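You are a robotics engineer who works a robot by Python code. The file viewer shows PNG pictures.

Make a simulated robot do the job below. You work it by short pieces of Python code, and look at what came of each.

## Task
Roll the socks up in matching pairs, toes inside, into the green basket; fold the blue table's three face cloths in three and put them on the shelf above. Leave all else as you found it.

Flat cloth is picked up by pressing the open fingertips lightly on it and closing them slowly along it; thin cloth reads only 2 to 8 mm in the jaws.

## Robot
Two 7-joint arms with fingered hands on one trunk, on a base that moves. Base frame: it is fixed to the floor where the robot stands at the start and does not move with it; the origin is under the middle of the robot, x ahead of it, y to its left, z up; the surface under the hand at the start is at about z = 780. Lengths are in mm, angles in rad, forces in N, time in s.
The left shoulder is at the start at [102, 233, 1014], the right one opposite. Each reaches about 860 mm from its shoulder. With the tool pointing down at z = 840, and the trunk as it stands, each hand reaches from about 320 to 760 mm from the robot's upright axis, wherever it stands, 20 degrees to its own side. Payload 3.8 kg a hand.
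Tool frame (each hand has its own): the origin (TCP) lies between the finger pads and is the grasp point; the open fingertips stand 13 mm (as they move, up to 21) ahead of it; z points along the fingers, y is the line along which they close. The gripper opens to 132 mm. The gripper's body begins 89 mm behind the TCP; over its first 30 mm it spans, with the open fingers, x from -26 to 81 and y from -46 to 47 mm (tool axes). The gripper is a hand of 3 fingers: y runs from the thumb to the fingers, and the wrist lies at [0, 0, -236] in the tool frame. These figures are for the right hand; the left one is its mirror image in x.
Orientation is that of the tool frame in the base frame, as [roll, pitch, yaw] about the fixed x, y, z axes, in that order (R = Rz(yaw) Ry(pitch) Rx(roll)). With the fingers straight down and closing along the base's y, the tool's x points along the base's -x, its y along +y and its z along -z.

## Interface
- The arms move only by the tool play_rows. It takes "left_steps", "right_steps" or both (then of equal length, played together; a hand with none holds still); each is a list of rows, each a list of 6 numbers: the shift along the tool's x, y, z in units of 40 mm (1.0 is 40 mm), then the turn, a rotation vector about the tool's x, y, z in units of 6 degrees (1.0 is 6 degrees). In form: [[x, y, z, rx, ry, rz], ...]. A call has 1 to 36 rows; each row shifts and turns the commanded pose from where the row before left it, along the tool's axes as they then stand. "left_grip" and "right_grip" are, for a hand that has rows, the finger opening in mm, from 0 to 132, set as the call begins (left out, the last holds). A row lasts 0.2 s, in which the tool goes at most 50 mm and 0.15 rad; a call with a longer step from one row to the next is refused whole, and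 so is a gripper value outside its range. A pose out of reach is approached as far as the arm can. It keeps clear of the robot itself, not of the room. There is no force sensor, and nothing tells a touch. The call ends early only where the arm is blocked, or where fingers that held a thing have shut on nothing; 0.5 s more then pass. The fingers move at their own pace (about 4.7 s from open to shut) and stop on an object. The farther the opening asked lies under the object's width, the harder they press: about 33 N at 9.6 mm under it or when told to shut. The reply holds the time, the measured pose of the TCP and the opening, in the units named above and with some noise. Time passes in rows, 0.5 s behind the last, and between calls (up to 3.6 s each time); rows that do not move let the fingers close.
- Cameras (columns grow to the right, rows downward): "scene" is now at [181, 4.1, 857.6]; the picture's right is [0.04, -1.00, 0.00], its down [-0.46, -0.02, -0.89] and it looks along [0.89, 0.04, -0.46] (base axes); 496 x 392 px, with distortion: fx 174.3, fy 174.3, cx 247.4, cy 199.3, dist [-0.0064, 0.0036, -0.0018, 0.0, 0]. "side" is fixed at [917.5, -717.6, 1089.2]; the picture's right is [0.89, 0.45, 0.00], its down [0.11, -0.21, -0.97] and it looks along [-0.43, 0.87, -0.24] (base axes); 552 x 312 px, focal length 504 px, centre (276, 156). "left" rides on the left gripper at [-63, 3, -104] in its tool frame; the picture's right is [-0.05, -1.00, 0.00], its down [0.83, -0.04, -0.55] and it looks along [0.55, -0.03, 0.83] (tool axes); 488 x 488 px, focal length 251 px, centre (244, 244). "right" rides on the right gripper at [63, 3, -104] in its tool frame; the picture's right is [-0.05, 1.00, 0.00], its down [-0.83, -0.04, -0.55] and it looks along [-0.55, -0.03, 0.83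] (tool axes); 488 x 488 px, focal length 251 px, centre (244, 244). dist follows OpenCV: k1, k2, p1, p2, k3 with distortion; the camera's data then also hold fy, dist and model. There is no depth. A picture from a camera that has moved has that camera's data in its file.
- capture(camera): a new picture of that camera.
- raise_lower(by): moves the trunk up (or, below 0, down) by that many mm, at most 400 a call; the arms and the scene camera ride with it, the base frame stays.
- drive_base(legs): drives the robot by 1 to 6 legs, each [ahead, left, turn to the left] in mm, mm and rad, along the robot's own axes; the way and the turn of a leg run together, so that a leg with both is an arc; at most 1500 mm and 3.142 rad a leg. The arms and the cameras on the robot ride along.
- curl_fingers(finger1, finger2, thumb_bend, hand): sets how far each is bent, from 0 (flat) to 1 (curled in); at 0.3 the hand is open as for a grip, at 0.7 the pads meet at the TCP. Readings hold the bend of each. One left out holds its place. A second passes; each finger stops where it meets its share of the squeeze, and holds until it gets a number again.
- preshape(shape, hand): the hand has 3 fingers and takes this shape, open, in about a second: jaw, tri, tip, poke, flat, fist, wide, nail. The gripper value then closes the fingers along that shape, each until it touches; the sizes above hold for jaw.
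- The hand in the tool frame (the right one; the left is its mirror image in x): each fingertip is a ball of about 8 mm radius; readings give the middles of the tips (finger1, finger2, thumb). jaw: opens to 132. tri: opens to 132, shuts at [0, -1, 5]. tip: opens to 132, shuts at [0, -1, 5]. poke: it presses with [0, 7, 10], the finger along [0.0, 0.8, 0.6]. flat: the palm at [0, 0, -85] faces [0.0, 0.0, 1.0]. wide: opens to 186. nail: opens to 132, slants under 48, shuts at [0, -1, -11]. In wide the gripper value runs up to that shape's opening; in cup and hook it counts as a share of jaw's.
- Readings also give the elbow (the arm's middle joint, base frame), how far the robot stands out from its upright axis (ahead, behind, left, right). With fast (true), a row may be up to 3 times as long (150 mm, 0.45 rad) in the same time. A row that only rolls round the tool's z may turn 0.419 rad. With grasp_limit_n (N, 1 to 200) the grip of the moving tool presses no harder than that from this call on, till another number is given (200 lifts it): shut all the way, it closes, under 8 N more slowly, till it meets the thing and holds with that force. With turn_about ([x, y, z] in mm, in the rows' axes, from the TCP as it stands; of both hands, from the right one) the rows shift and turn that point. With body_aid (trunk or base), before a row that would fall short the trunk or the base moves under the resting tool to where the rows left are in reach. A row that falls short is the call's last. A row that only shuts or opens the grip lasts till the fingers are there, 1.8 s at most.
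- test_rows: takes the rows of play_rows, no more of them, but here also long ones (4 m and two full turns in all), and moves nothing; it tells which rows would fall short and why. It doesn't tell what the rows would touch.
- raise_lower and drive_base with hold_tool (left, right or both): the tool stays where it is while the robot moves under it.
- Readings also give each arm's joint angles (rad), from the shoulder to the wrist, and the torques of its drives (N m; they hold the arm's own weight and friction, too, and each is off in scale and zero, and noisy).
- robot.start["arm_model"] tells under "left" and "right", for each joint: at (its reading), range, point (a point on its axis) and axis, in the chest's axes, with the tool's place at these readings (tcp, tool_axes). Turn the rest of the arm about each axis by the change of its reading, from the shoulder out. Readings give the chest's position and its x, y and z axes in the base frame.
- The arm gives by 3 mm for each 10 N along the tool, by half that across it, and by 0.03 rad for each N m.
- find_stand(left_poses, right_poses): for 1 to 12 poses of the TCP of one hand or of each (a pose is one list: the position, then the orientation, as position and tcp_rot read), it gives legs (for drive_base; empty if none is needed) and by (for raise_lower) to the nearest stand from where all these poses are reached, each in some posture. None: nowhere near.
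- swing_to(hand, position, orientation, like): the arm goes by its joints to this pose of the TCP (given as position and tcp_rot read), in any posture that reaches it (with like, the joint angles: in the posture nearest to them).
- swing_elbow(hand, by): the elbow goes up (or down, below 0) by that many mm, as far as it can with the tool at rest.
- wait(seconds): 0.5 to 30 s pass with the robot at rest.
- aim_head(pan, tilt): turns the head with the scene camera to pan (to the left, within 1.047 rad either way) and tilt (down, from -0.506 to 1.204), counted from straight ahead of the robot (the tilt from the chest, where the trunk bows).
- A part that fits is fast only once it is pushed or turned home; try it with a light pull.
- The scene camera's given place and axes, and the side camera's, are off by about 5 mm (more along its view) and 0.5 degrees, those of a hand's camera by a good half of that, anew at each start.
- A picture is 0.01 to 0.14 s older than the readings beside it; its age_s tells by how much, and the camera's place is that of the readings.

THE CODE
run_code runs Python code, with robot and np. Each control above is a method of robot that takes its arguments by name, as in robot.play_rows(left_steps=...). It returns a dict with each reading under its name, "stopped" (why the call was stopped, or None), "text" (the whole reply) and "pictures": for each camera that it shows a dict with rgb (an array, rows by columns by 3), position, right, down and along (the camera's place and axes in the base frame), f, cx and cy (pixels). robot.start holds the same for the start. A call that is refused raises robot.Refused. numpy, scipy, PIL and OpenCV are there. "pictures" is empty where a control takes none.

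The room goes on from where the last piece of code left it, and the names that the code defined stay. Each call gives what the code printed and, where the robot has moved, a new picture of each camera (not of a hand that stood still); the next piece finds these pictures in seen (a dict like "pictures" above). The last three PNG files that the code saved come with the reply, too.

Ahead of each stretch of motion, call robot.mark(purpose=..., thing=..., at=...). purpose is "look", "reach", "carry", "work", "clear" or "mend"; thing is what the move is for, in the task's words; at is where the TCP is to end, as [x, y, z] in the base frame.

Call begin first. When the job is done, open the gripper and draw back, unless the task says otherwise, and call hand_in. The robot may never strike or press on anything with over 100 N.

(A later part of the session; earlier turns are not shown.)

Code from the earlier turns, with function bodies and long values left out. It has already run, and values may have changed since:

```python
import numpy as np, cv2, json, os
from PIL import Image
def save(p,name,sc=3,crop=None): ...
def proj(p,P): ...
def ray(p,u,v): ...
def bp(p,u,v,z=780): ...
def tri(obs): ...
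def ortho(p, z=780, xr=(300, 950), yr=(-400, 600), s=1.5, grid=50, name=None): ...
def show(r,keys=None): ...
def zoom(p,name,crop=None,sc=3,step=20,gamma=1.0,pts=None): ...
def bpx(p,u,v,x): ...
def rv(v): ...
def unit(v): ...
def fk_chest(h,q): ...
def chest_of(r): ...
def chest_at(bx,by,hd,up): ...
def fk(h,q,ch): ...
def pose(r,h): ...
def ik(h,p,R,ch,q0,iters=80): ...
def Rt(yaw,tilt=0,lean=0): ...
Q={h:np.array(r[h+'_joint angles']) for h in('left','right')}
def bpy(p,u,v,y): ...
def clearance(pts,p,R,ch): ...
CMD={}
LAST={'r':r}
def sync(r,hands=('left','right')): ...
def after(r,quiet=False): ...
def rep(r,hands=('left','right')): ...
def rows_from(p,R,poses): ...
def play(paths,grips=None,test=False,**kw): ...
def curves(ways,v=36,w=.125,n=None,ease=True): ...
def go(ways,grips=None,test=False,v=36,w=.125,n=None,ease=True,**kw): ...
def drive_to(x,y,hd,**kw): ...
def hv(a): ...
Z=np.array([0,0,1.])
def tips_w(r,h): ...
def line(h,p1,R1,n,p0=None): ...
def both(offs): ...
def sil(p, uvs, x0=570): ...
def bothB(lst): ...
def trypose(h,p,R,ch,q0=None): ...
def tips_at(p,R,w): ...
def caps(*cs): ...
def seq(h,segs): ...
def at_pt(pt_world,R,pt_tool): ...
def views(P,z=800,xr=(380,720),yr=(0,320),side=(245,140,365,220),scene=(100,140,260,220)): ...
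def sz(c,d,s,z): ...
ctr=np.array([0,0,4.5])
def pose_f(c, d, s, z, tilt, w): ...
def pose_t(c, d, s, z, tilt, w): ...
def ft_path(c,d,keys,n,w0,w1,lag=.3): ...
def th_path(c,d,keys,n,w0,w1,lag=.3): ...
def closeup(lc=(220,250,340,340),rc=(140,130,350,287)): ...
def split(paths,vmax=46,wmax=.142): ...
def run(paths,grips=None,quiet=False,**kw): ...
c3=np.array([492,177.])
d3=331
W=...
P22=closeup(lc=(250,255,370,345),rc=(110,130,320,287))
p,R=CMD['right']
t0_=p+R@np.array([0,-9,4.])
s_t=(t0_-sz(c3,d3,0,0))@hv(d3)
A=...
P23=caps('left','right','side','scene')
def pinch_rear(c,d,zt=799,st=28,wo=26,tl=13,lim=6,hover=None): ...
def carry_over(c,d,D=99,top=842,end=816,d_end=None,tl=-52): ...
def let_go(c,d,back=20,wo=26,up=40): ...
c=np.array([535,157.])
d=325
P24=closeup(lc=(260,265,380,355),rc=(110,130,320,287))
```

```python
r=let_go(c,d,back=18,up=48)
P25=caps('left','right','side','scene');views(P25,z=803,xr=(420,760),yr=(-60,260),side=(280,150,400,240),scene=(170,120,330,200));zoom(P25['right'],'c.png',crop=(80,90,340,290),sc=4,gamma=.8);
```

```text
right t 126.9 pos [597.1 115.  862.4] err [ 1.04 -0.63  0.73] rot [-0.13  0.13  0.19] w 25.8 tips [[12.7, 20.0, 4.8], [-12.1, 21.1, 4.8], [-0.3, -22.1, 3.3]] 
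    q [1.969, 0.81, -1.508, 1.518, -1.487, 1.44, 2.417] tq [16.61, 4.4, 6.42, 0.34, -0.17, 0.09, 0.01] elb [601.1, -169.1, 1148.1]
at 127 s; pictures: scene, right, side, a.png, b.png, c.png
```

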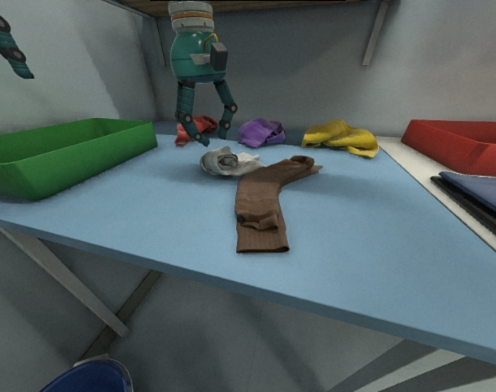

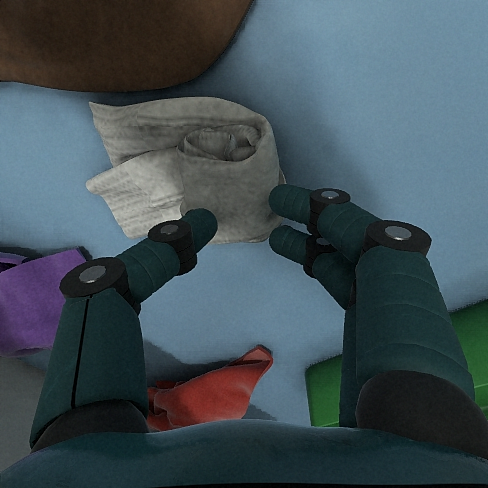

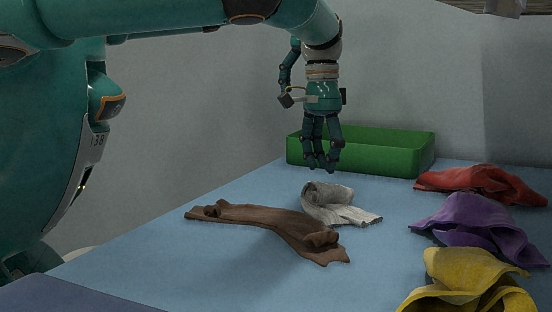

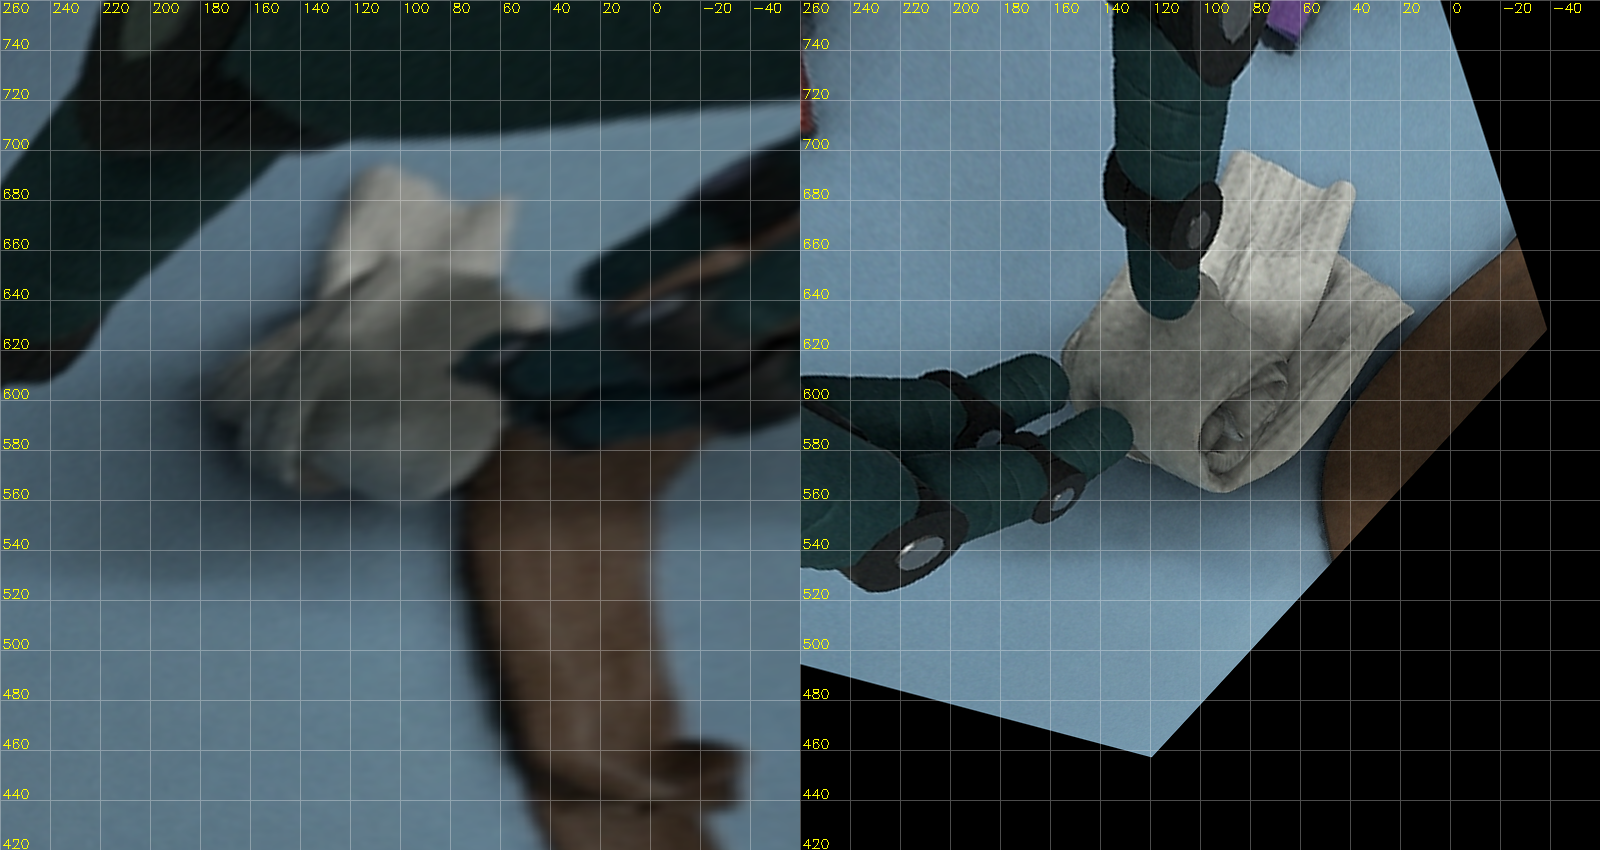

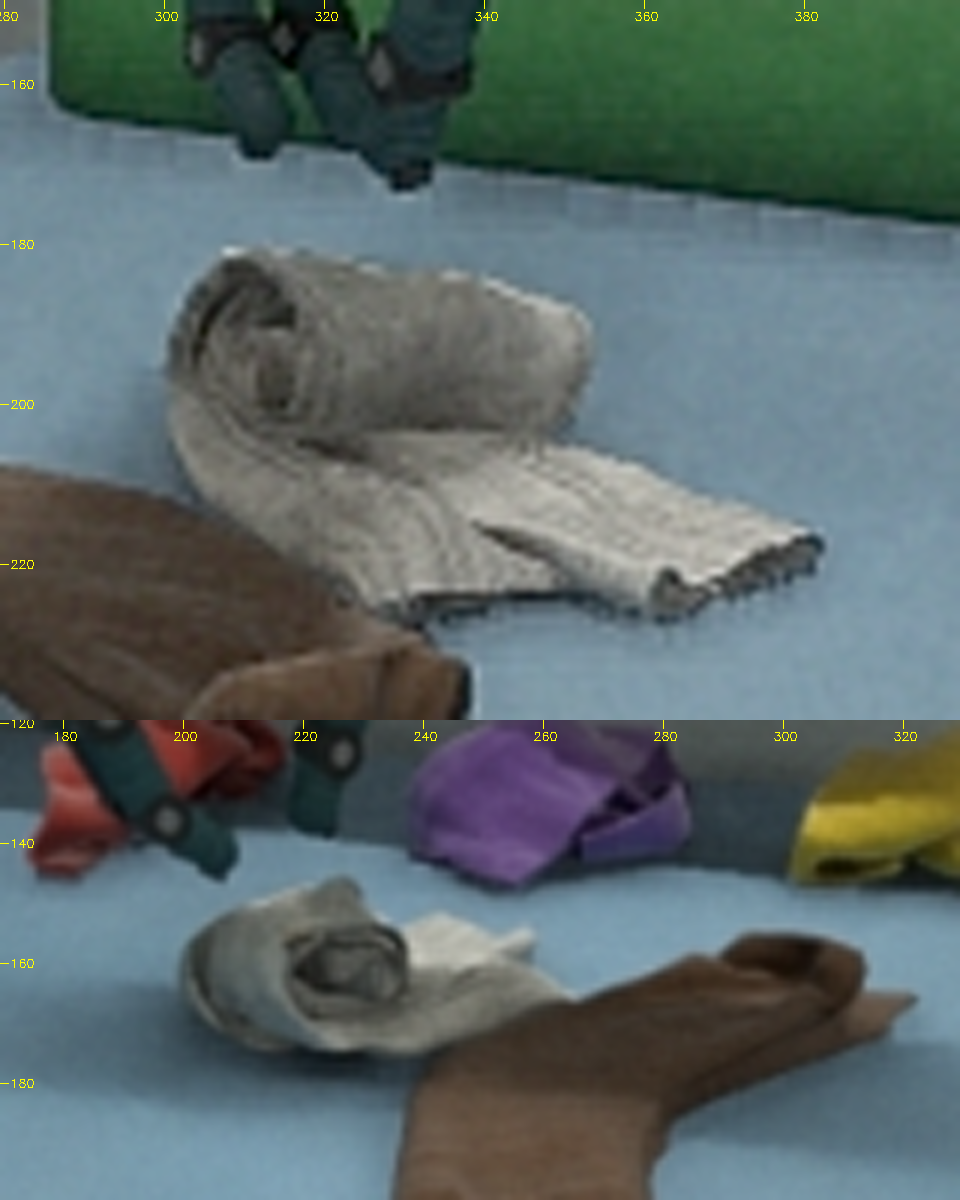

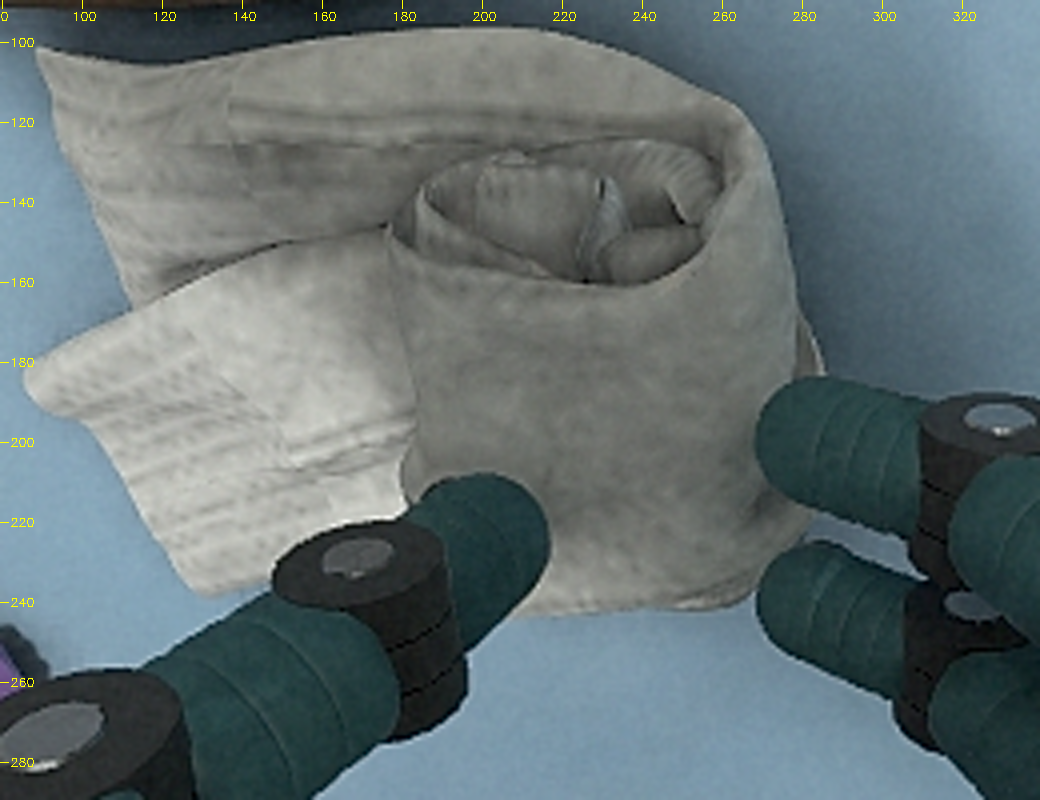

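```python
c=np.array([577,122.]);d=321
r=pinch_rear(c,d,zt=800,st=29,wo=28,tl=14)
r=carry_over(c,d,D=104,top=848,end=818,d_end=320)
r=let_go(c,d,back=18,up=52)
P26=caps('left','right','side','scene');views(P26,z=803,xr=(460,800),yr=(-80,240),side=(290,155,410,245),scene=(180,115,340,195));zoom(P26['right'],'c.png',crop=(80,90,340,290),sc=4,gamma=.8);
```

```text
right t 130.6 pos [592.  110.1 806.4] err [-0.18  0.39  2.69] rot [ 0.11 -0.1   0.1 ] w 2.6 tips [[12.2, 4.8, 6.0], [-11.9, 7.0, 6.9], [0.0, -17.2, 4.3]] 
    q [1.908, 0.747, -1.574, 1.522, -1.6, 1.396, 2.489] tq [13.62, 4.42, 4.58, 0.47, -0.07, 0.17, -0.01] elb [598.0, -155.1, 1122.0]
right t 134.6 pos [667.8  48.3 821. ] err [ 0.27 -0.31  0.23] rot [-0.12  0.07  0.09] w 2.4 tips [[12.2, 3.5, 6.9], [-12.1, 5.7, 5.8], [0.6, -14.9, 3.7]] 
    q [1.419, 0.998, -1.086, 1.004, -0.784, 1.415, 1.431] tq [15.25, 7.39, 5.66, 1.8, 0.65, 0.09, -0.04] elb [610.1, -283.0, 1031.0]
right t 137.8 pos [639.7  71.5 866.4] err [ 1.35 -1.19  0.73] rot [-0.01  0.13  0.28] w 27.9 tips [[11.9, 21.5, 4.8], [-11.9, 23.0, 5.6], [0.0, -23.3, 4.3]] 
    q [1.929, 0.942, -1.485, 1.548, -1.499, 1.454, 2.332] tq [16.16, 3.52, 6.53, -0.12, -0.03, 0.18, -0.07] elb [612.9, -212.1, 1148.0]
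at 138 s; pictures: scene, right, side, a.png, b.png, c.png
```

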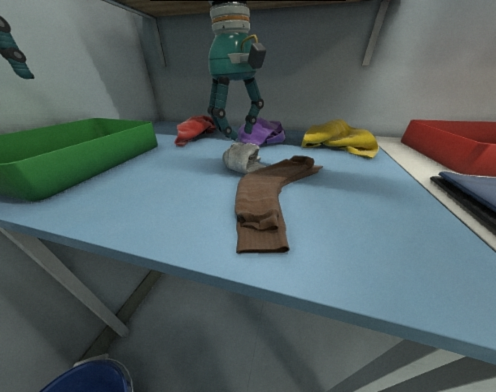

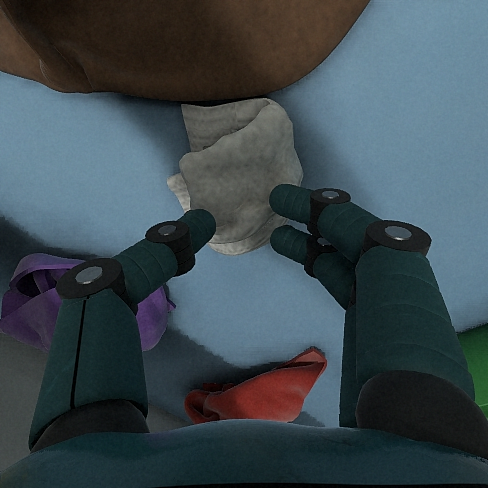

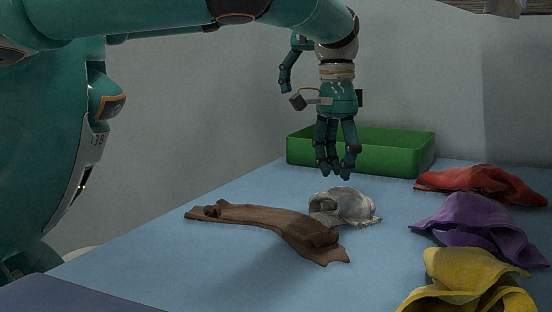

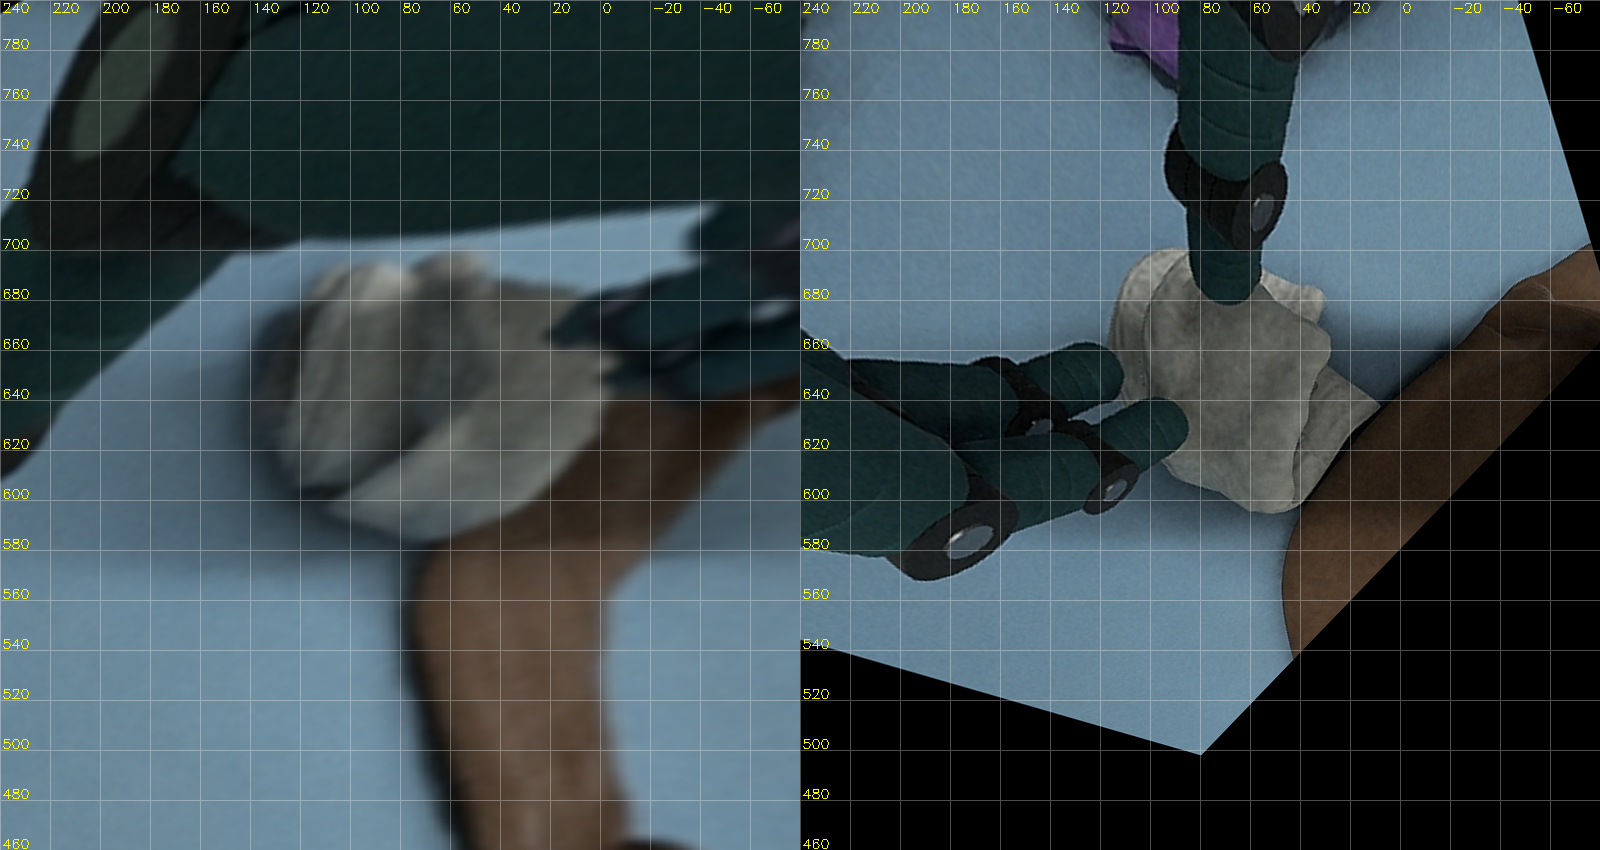

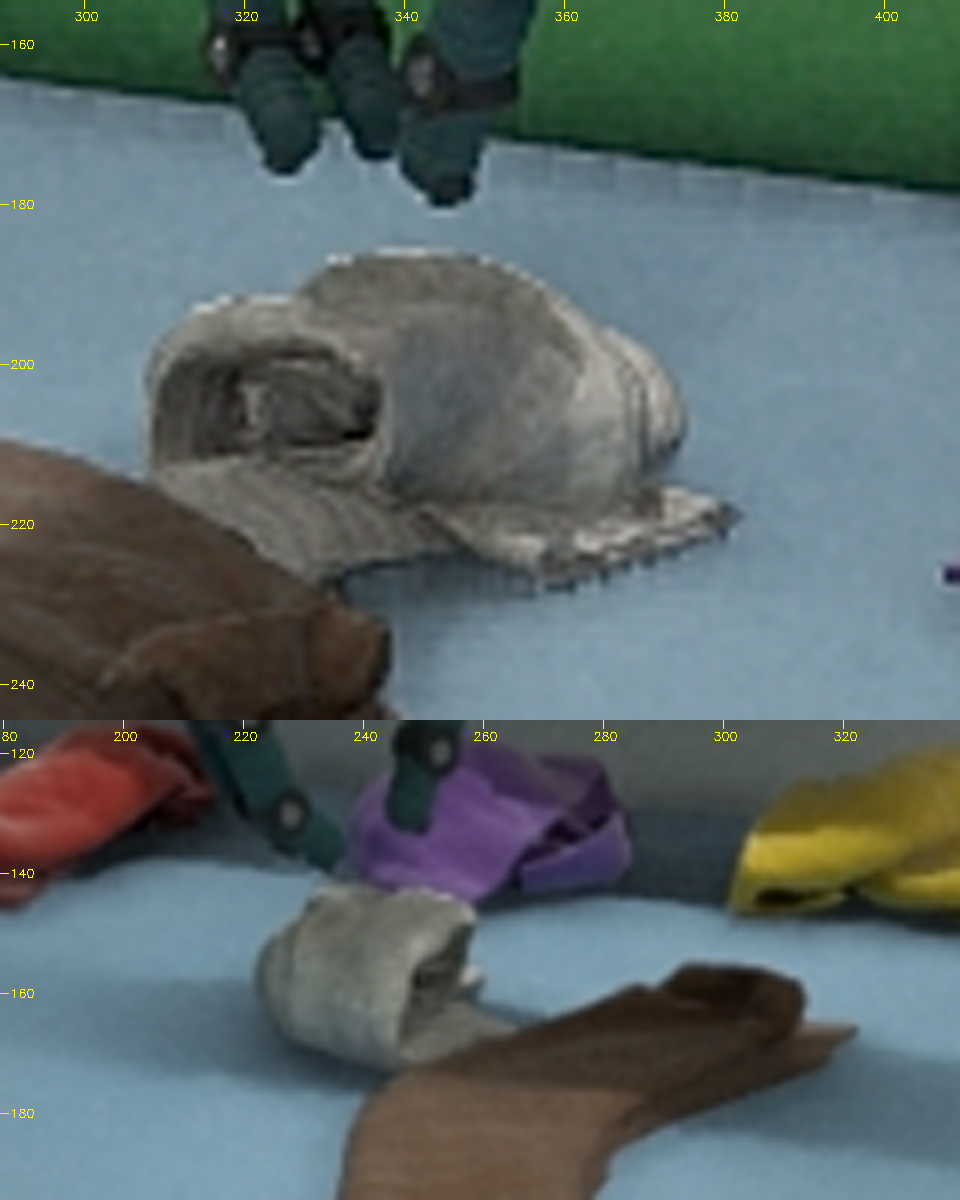

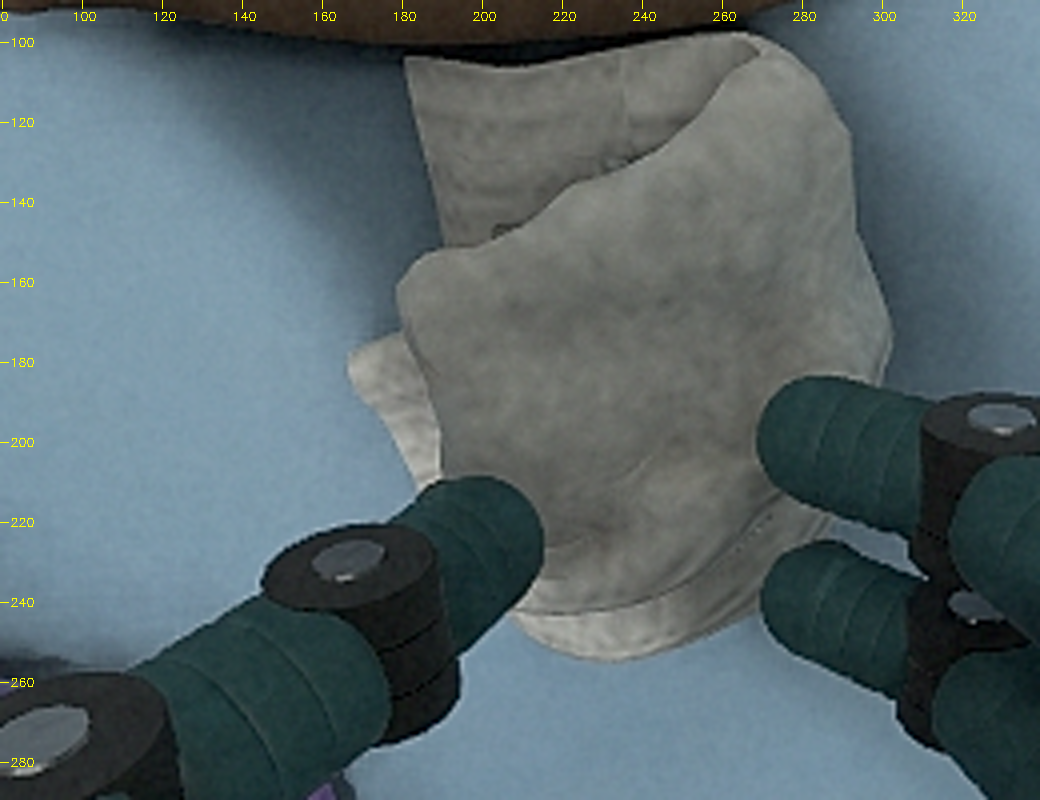

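```python
P=P26
print(tri([(P['side'],338,205),(P['right'],240,180),(P['scene'],240,156),(P['left'],*proj(P['left'],[645,70,807]))]))
cw=np.array([645,72,0.]);dw=322
robot.mark(purpose="reach",thing="the white roll",at=[645,72,808])
Rg=Rt(dw-180,18)
W={'left':[(np.array([470,330,955.]),Rt(172,4)),(np.array([570,170,915.]),Rt(152,14)),(cw+Z*865-hv(dw)*10,Rg)],
   'right':[(np.array([645,20,885.]),Rt(140,0)),(np.array([660,-90,890.]),Rt(138,-2)),(np.array([665,-125,890.]),Rt(138,-3))]}
r=run(curves(W,v=30),{'left':84,'right':82})
P27=caps('left','right')
a=ortho(P27['left'],z=807,xr=(540,740),yr=(-40,180),s=4,grid=20);b=ortho(P27['right'],z=786,xr=(560,760),yr=(-160,60),s=4,grid=20)
Image.fromarray(np.hstack([a,b])).save('a.png')
```

```text
(array([643.64,  69.17, 802.26]), [0.2908876416702082, 3.967861918723192, 6.214817077200739, 4.309742206225474])
left t 141.1 pos [636.1  77.3 864.7] err [-1.02 -0.86 -0.3 ] rot [-0.32 -0.04 -0.11] w 83.0 tips [[-12.3, 50.1, 4.5], [12.7, 50.4, 5.2], [-0.4, -51.1, 4.1]] 
    q [1.834, 0.326, -1.138, 1.148, -1.737, 1.34, -0.089] tq [16.65, 3.91, 6.14, 1.28, -0.17, -0.41, 0.05] elb [313.9, 258.9, 1072.0]
right t 141.1 pos [ 665.5 -125.4  890.7] err [ 0.5 -0.4  0.7] rot [0.22 0.17 0.13] w 79.9 tips [[12.3, 49.2, 5.0], [-12.2, 48.5, 5.1], [0.6, -49.4, 4.3]] 
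    q [1.796, 1.581, -1.428, 1.925, -1.368, 1.367, 2.072] tq [10.09, 4.37, 6.32, 0.12, -0.02, 0.02, -0.06] elb [581.0, -412.1, 1177.1]
at 141 s; pictures: scene, right, left, side, a.png
```

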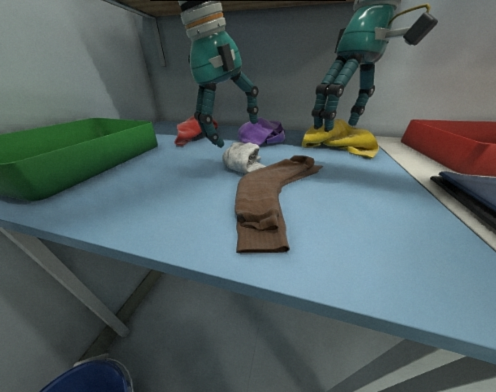

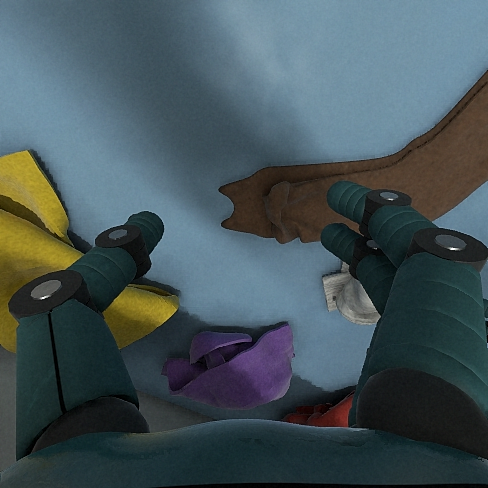

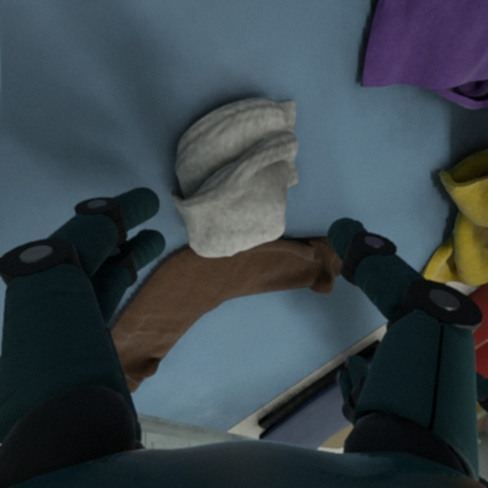

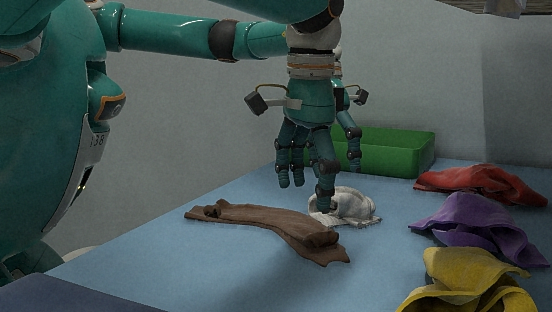

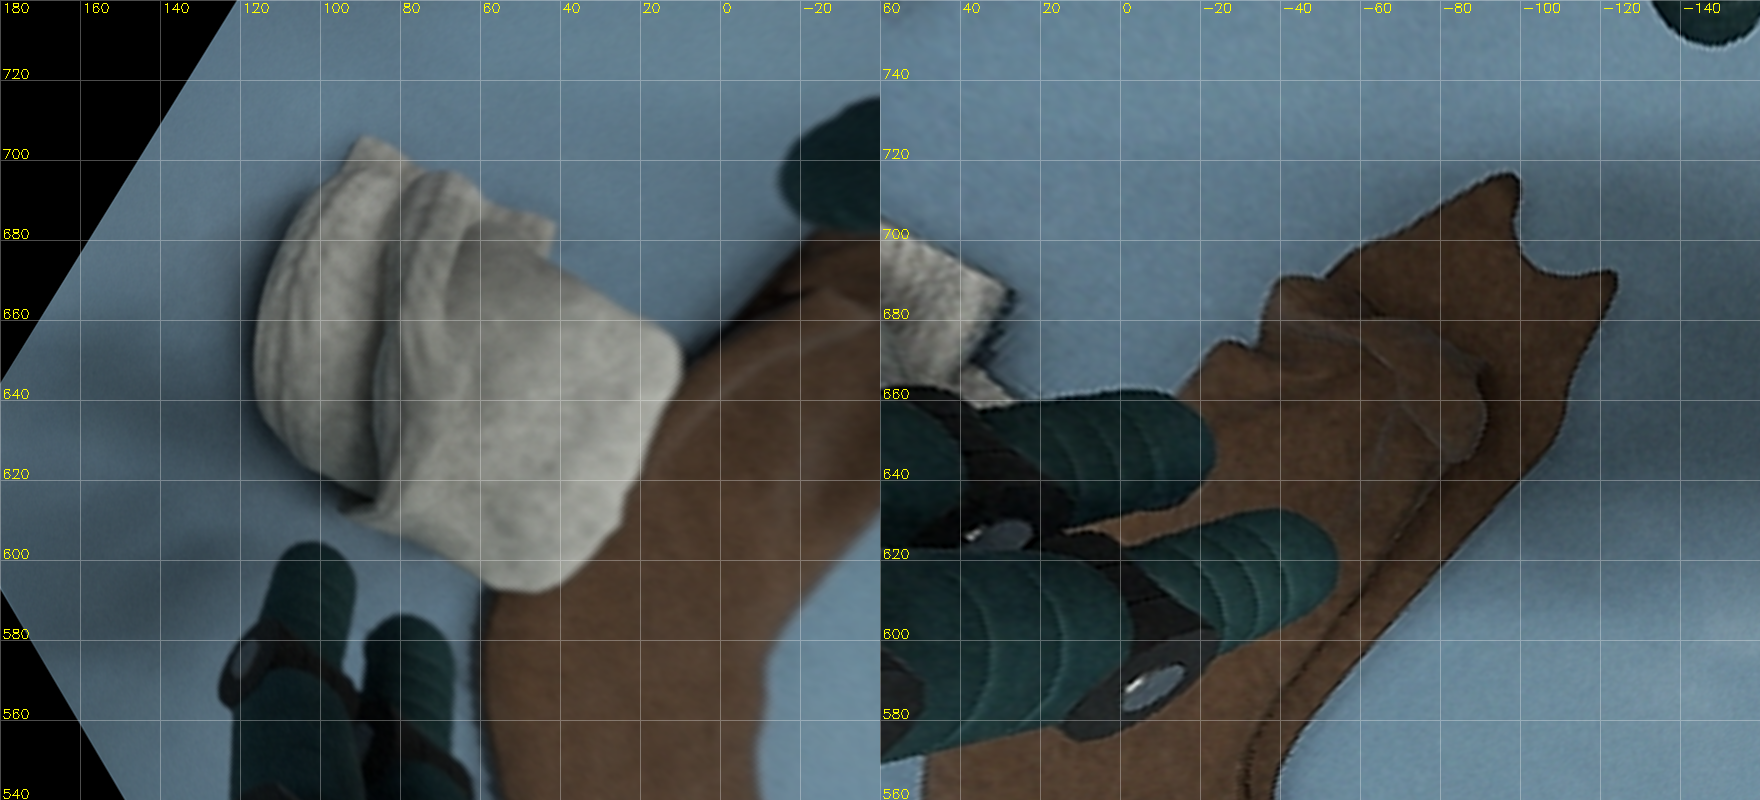

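```python
cw=np.array([645,73,0.]);dw=326;Rg=Rt(dw-180,16)
r=run(curves({'left':[(cw+Z*812-hv(dw)*2,Rg)]},v=13),quiet=True)
A=line('left',cw+Z*805+hv(dw)*2,Rg,11);A+=[A[-1]]
r=run({'left':A},{'left':18},grasp_limit_n=8)
robot.mark(purpose="carry",thing="the white roll into the green basket",at=[600,460,815])
r=run(curves({'left':[(cw+Z*840-hv(dw)*3,Rt(dw-180,8)),(cw+Z*895-hv(dw)*25,Rt(dw-185,0))]},v=18))
P28=caps('left','side','scene')
a=zoom(P28['side'],None,crop=(280,110,400,240),sc=6,gamma=.8);b=zoom(P28['scene'],None,crop=(180,70,290,200),sc=6);Image.fromarray(np.hstack([a,b])).save('a.png')
```

```text
left t 146.5 pos [646.   71.4 804.9] err [-0.66 -0.48 -0.1 ] rot [ 0.02  0.08 -0.15] w 14.1 tips [[-11.8, 16.0, 5.3], [12.2, 15.6, 6.6], [0.4, -17.5, 5.6]] 
    q [1.784, 0.229, -1.196, 1.011, -1.791, 1.267, -0.068] tq [16.72, 2.5, 5.53, 0.85, -0.1, -0.3, -0.01] elb [321.0, 233.0, 1046.9]
left t 148.3 pos [624.3  86.1 895.1] err [ 0.03 -0.88  0.1 ] rot [ 0.09 -0.   -0.08] w 13.9 tips [[-11.8, 16.0, 5.3], [12.2, 15.6, 6.6], [0.4, -17.5, 5.6]] 
    q [2.021, 0.134, -1.19, 0.768, -1.655, 1.63, -0.234] tq [17.05, 4.34, 4.96, 0.24, -0.04, 0.02, -0.06] elb [342.8, 187.9, 1116.1]
at 149 s; pictures: scene, left, side, a.png
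```

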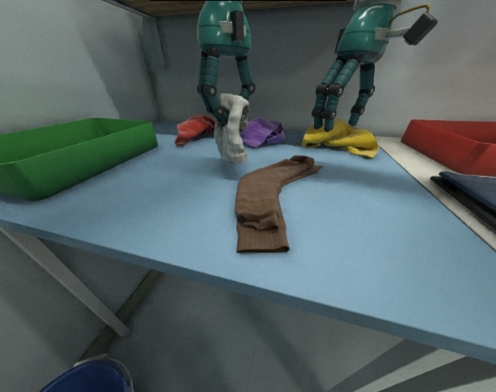

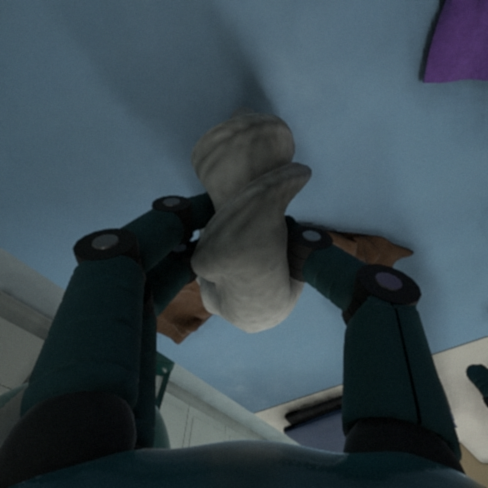

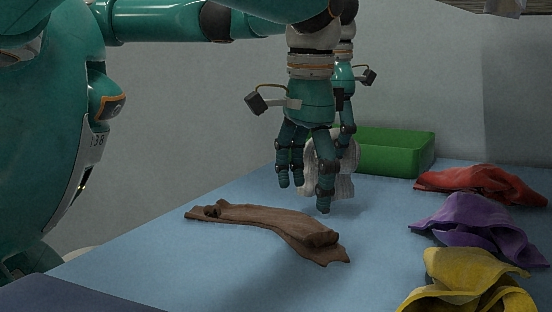

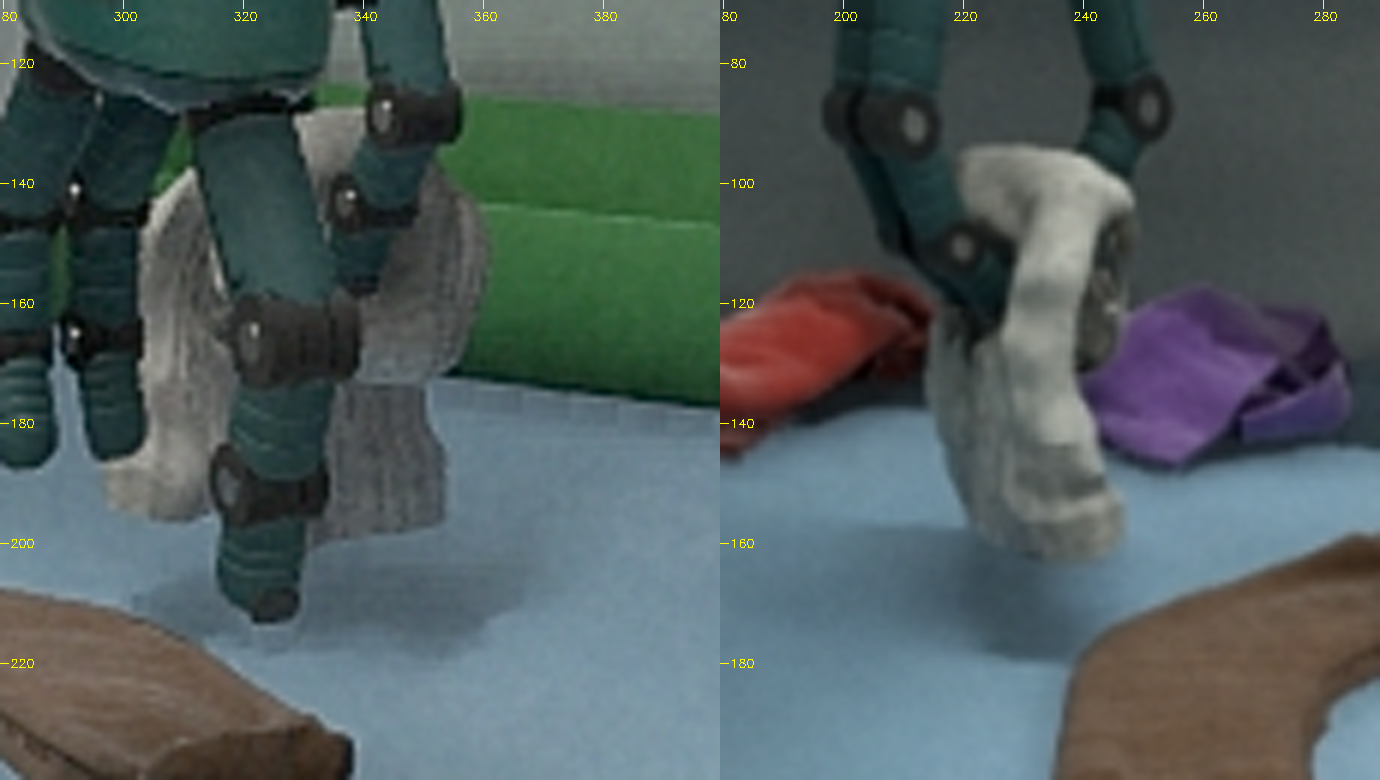

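```python
W={'left':[(np.array([580,190,955.]),Rt(112,0)),(np.array([535,350,960.]),Rt(55,-6)),(np.array([525,450,950.]),Rt(10,-12)),(np.array([535,458,885.]),Rt(0,-16)),
  (np.array([565,458,855.]),Rt(0,-18)),(np.array([603,458,829.]),Rt(0,-24)),(np.array([606,458,819.]),Rt(0,-38))]}
C=curves(W,v=24,w=.135);print(len(C['left']))
ch=chest_of(LAST['r']);q=Q['left']
for p,R in C['left'][::4]+[C['left'][-1]]:
    q,e,_,pts=ik('left',p,R,ch,q,30);print(p,round(e,1),q,pts[3])
r=run(C)
P29=caps('left','side','scene')
zoom(P29['left'],'a.png',crop=(100,80,400,380),sc=3,gamma=.8);
```

```text
29
[620.55  94.46 901.36] 0.0 [ 2.06  0.18 -1.29  0.81 -1.54  1.59 -0.26] [ 340.05  198.04 1129.97]
[588.12 167.87 950.27] 0.0 [ 2.12  0.45 -1.37  1.04 -1.4   1.61 -0.63] [ 307.03  268.82 1170.6 ]
[558.16 255.52 958.22] 0.0 [ 2.12  0.66 -1.45  1.16 -1.36  1.58 -1.23] [ 266.6   321.27 1186.39]
[537.18 336.43 959.96] 0.0 [ 2.11  0.82 -1.5   1.21 -1.4   1.52 -1.86] [ 228.96  356.14 1192.35]
[527.82 413.35 957.36] 0.0 [ 2.05  0.94 -1.47  1.15 -1.43  1.45 -2.57] [ 198.27  381.21 1182.15]
[528.15 455.82 920.65] 0.1 [ 1.85  0.98 -1.26  1.11 -1.51  1.37 -2.98] [ 176.19  401.03 1135.9 ]
[577.37 458.   846.46] 0.2 [ 1.74  0.82 -1.22  0.88 -1.56  1.18 -2.98] [ 211.6   379.28 1088.09]
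[606. 458. 819.] 0.2 [ 1.59  0.91 -1.21  1.07 -1.57  0.75 -2.98] [ 171.61  398.91 1056.41]
[606. 458. 819.] 0.2 [ 1.59  0.91 -1.22  1.07 -1.57  0.75 -2.98] [ 171.66  398.95 1056.76]
left hand would fall short: row 20, 21, 22, 23, 24, 25, 26 (row 20: joint 7 at its end (1 is at the shoulder); short by 5.0 mm and 0.052 rad; another posture of the arm reaches the last pose; with body_aid the robot looks for a place from which the rows are in reach)
left fingertips at the last pose, as now bent (base frame): [[621.0, 445.0, 825.0], [621.0, 469.0, 824.0], [594.0, 457.0, 804.0]]
Traceback (most recent call last):
  File "code60", line 8, in <module>
    r=run(C)
  File "code50", line 16, in run
    print(t['text']);raise RuntimeError('not in reach')
                     ^^^^^^^^^^^^^^^^^^^^^^^^^^^^^^^^^^
RuntimeError: not in reach
at 149 s; pictures: scene, side
```

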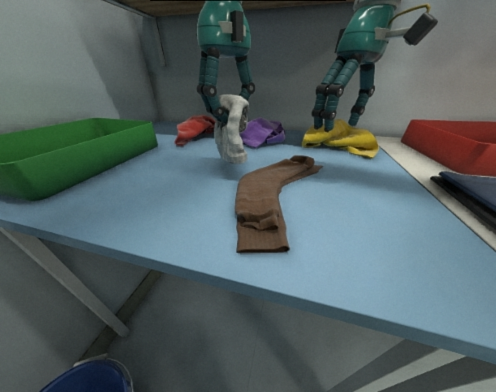

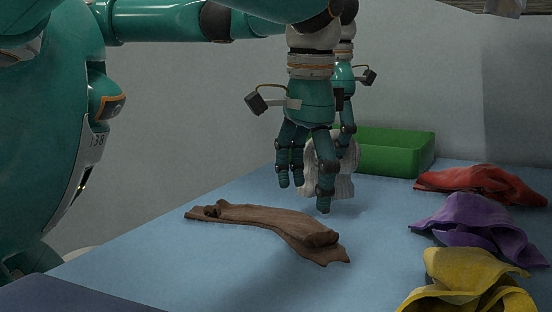

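```python
W={'left':[(np.array([580,190,955.]),Rt(114,0)),(np.array([535,340,960.]),Rt(62,-6)),(np.array([526,436,948.]),Rt(28,-12)),(np.array([537,443,885.]),Rt(20,-16)),
  (np.array([566,453,855.]),Rt(20,-18)),(np.array([602,465,829.]),Rt(20,-24)),(np.array([605,466,819.]),Rt(20,-38))]}
r=run(curves(W,v=24,w=.135))
P29=caps('left','side','scene')
zoom(P29['left'],'a.png',crop=(100,80,400,380),sc=3,gamma=.8);
```

```text
left t 155.3 pos [604.3 465.3 819.1] err [-0.7 -0.7  0.1] rot [0.04 0.1  0.06] w 13.6 tips [[-11.8, 14.5, 4.8], [12.1, 13.7, 5.9], [-0.3, -17.5, 5.1]] 
    q [1.566, 0.89, -1.176, 1.203, -2.032, 0.838, -2.613] tq [16.06, 5.63, 6.52, 0.23, -0.37, -0.62, 0.08] elb [172.9, 397.0, 1049.1]
at 155 s; pictures: scene, left, side, a.png
```

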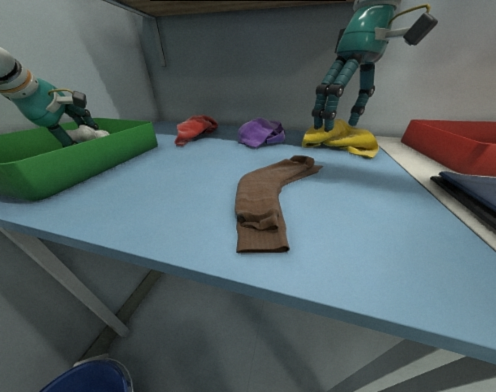

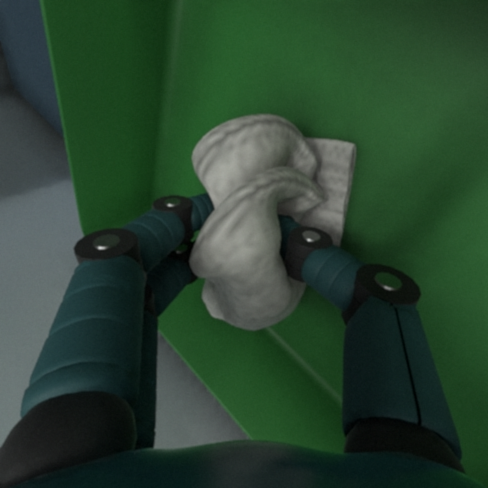

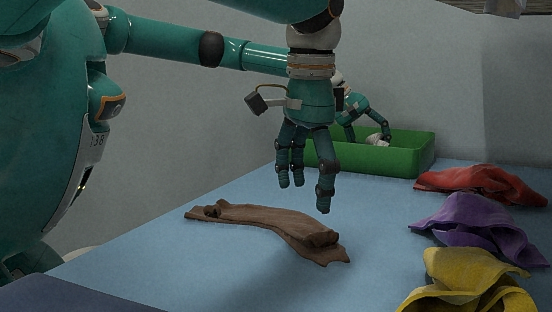

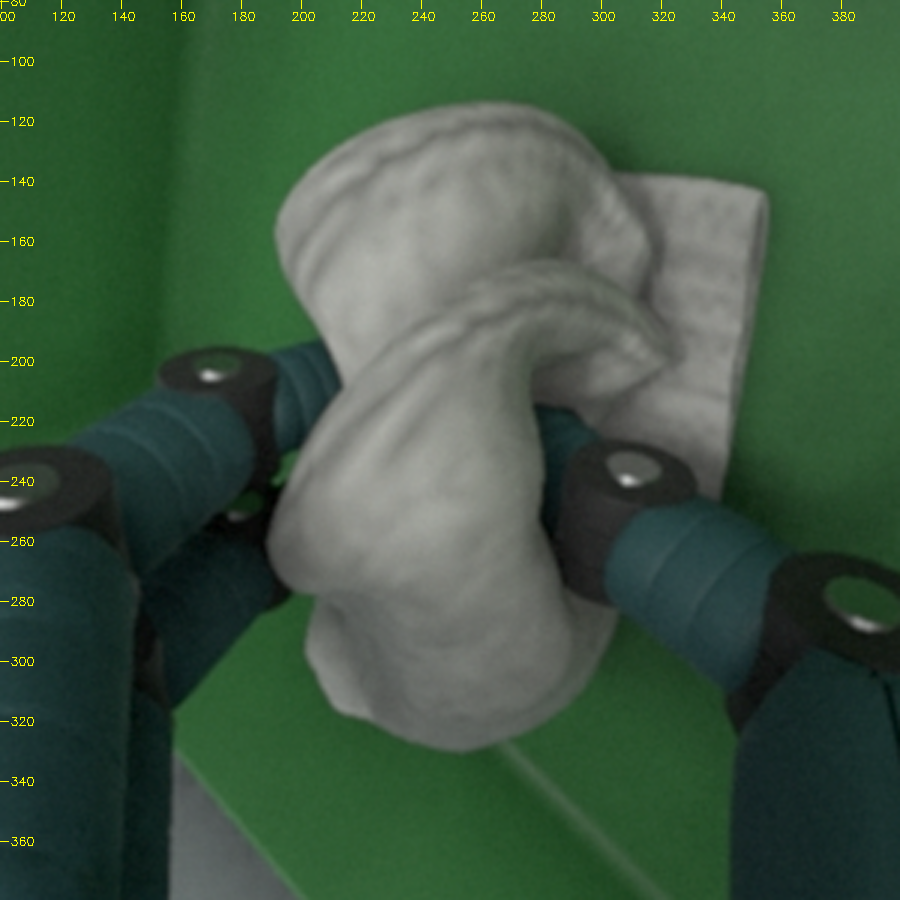

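```python
robot.mark(purpose="clear",thing="the white roll",at=[540,440,940])
cb=np.array([605,466.]);db=200
p,R=CMD['left'];t=p+R@np.array([0,-16,4.]);s_t=(t-sz(cb,db,0,0))@hv(db);print(s_t,t)
r=run(curves({'left':[(p+hv(db)*14+Z*0,Rt(20,-44))]},v=6),quiet=True)
p,R=CMD['left'];t=p+R@np.array([0,-16,4.]);s_t=(t-sz(cb,db,0,0))@hv(db)
A=th_path(cb,db,[(0,s_t,t[2],-44),(.5,s_t+17,t[2]+1,-33),(1,s_t+36,t[2]+6,-22)],11,15,78)
keep=CMD['left'];CMD['left']=A[-1]
A+=curves({'left':[(A[-1][0]+Z*45+hv(db)*16,Rt(20,-20)),(np.array([545,440,930.]),Rt(28,-14))]},v=20)['left'];CMD['left']=keep
r=run({'left':A},{'left':78})
P30=caps('left','side','scene')
zoom(P30['left'],'a.png',crop=(60,80,360,330),sc=4,gamma=.8);
```

```text
10.145526156404992 [595.47 462.53 806.  ]
left t 160.7 pos [544.2 439.6 930.4] err [-0.8 -0.4  0.4] rot [-0.01 -0.16  0.17] w 78.2 tips [[-12.5, 46.0, 5.1], [12.6, 46.7, 4.7], [0.4, -47.8, 4.4]] 
    q [1.843, 0.908, -1.168, 1.129, -1.693, 1.459, -2.634] tq [17.12, 4.35, 6.5, -0.23, -0.08, -0.16, -0.03] elb [197.1, 390.1, 1129.1]
at 161 s; pictures: scene, left, side, a.png
```

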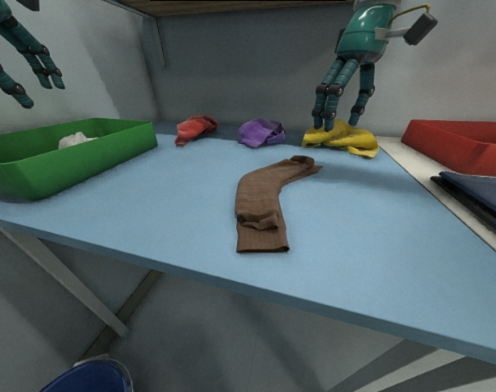

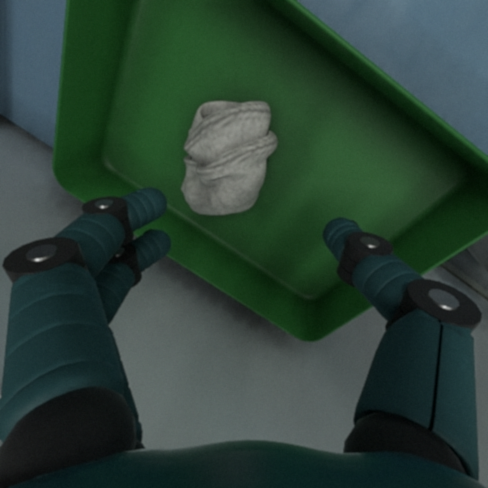

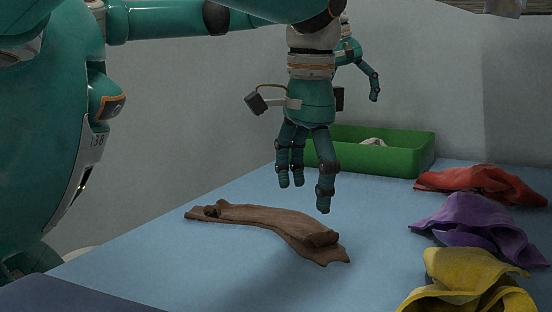

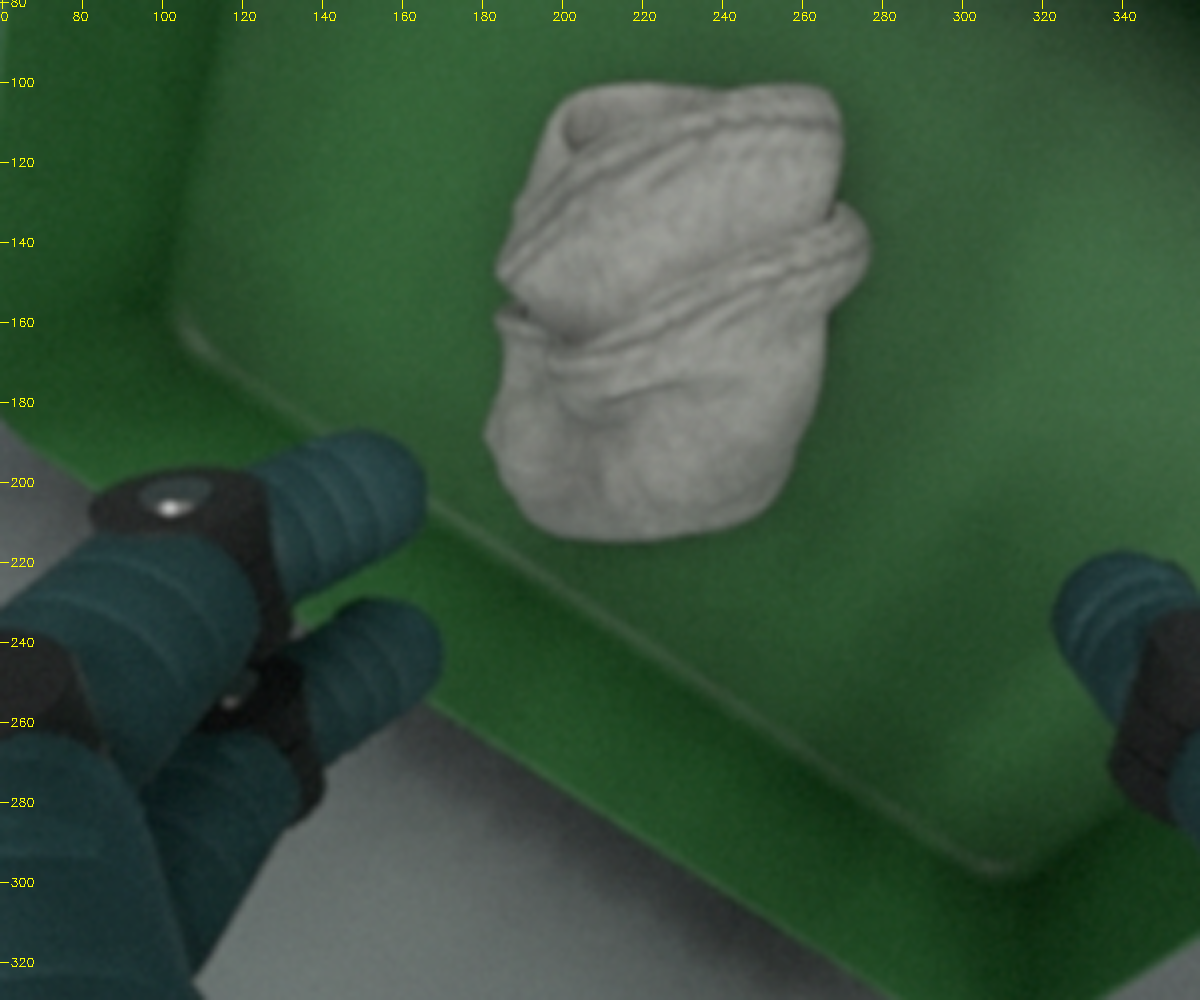

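```python
cB=np.array([704.5,-108.]);dB=138
robot.mark(purpose="reach",thing="the toes of the brown pair",at=[695,-98,798])
def pf(s,z,tl,w=38,off=0,d=None,c=None):
    d=dB if d is None else d;c=cB if c is None else c
    return at_pt(sz(c,d,s,z)+hv(d+90)*off,Rt(d+180,tl),[0,w/2+8,5])
W={'right':[(np.array([650,-100,880.]),Rt(200,3)),(np.array([632,-62,855.]),Rt(265,8)),pf(100,815,18,off=-5),pf(88,798.5,20,off=-5)],
   'left':[(np.array([520,410,945.]),Rt(75,-5)),(np.array([490,360,950.]),Rt(130,0)),(np.array([472,322,950.]),Rt(178,0)),(np.array([470,320,950.]),Rt(185,0))]}
r=run(curves(W,v=22,w=.14),{'right':38,'left':90},quiet=True)
r=run(curves({'right':[pf(50,797.5,20,off=-4),pf(15,796.5,20,off=-2),pf(-8,800,18),pf(-14,812,14)]},v=12))
P31=caps('left','right','side')
zoom(P31['right'],'a.png',crop=(100,100,400,300),sc=4,gamma=.55);zoom(P31['side'],'b.png',crop=(170,170,380,290),sc=6,gamma=.6);
```

```text
right t 168.9 pos [ 696.6 -101.7  824.3] err [ 0.27 -1.05  0.92] rot [ 0.07 -0.09  0.13] w 36.7 tips [[12.3, 26.7, 6.4], [-11.9, 26.7, 6.2], [-0.5, -27.7, 3.8]] 
    q [1.58, 1.459, -1.349, 1.644, -1.246, 1.236, -1.325] tq [12.11, 6.18, 6.48, 0.58, 0.09, 0.01, 0.0] elb [597.0, -390.9, 1130.0]
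at 169 s; pictures: scene, right, left, side, a.png, b.png
```

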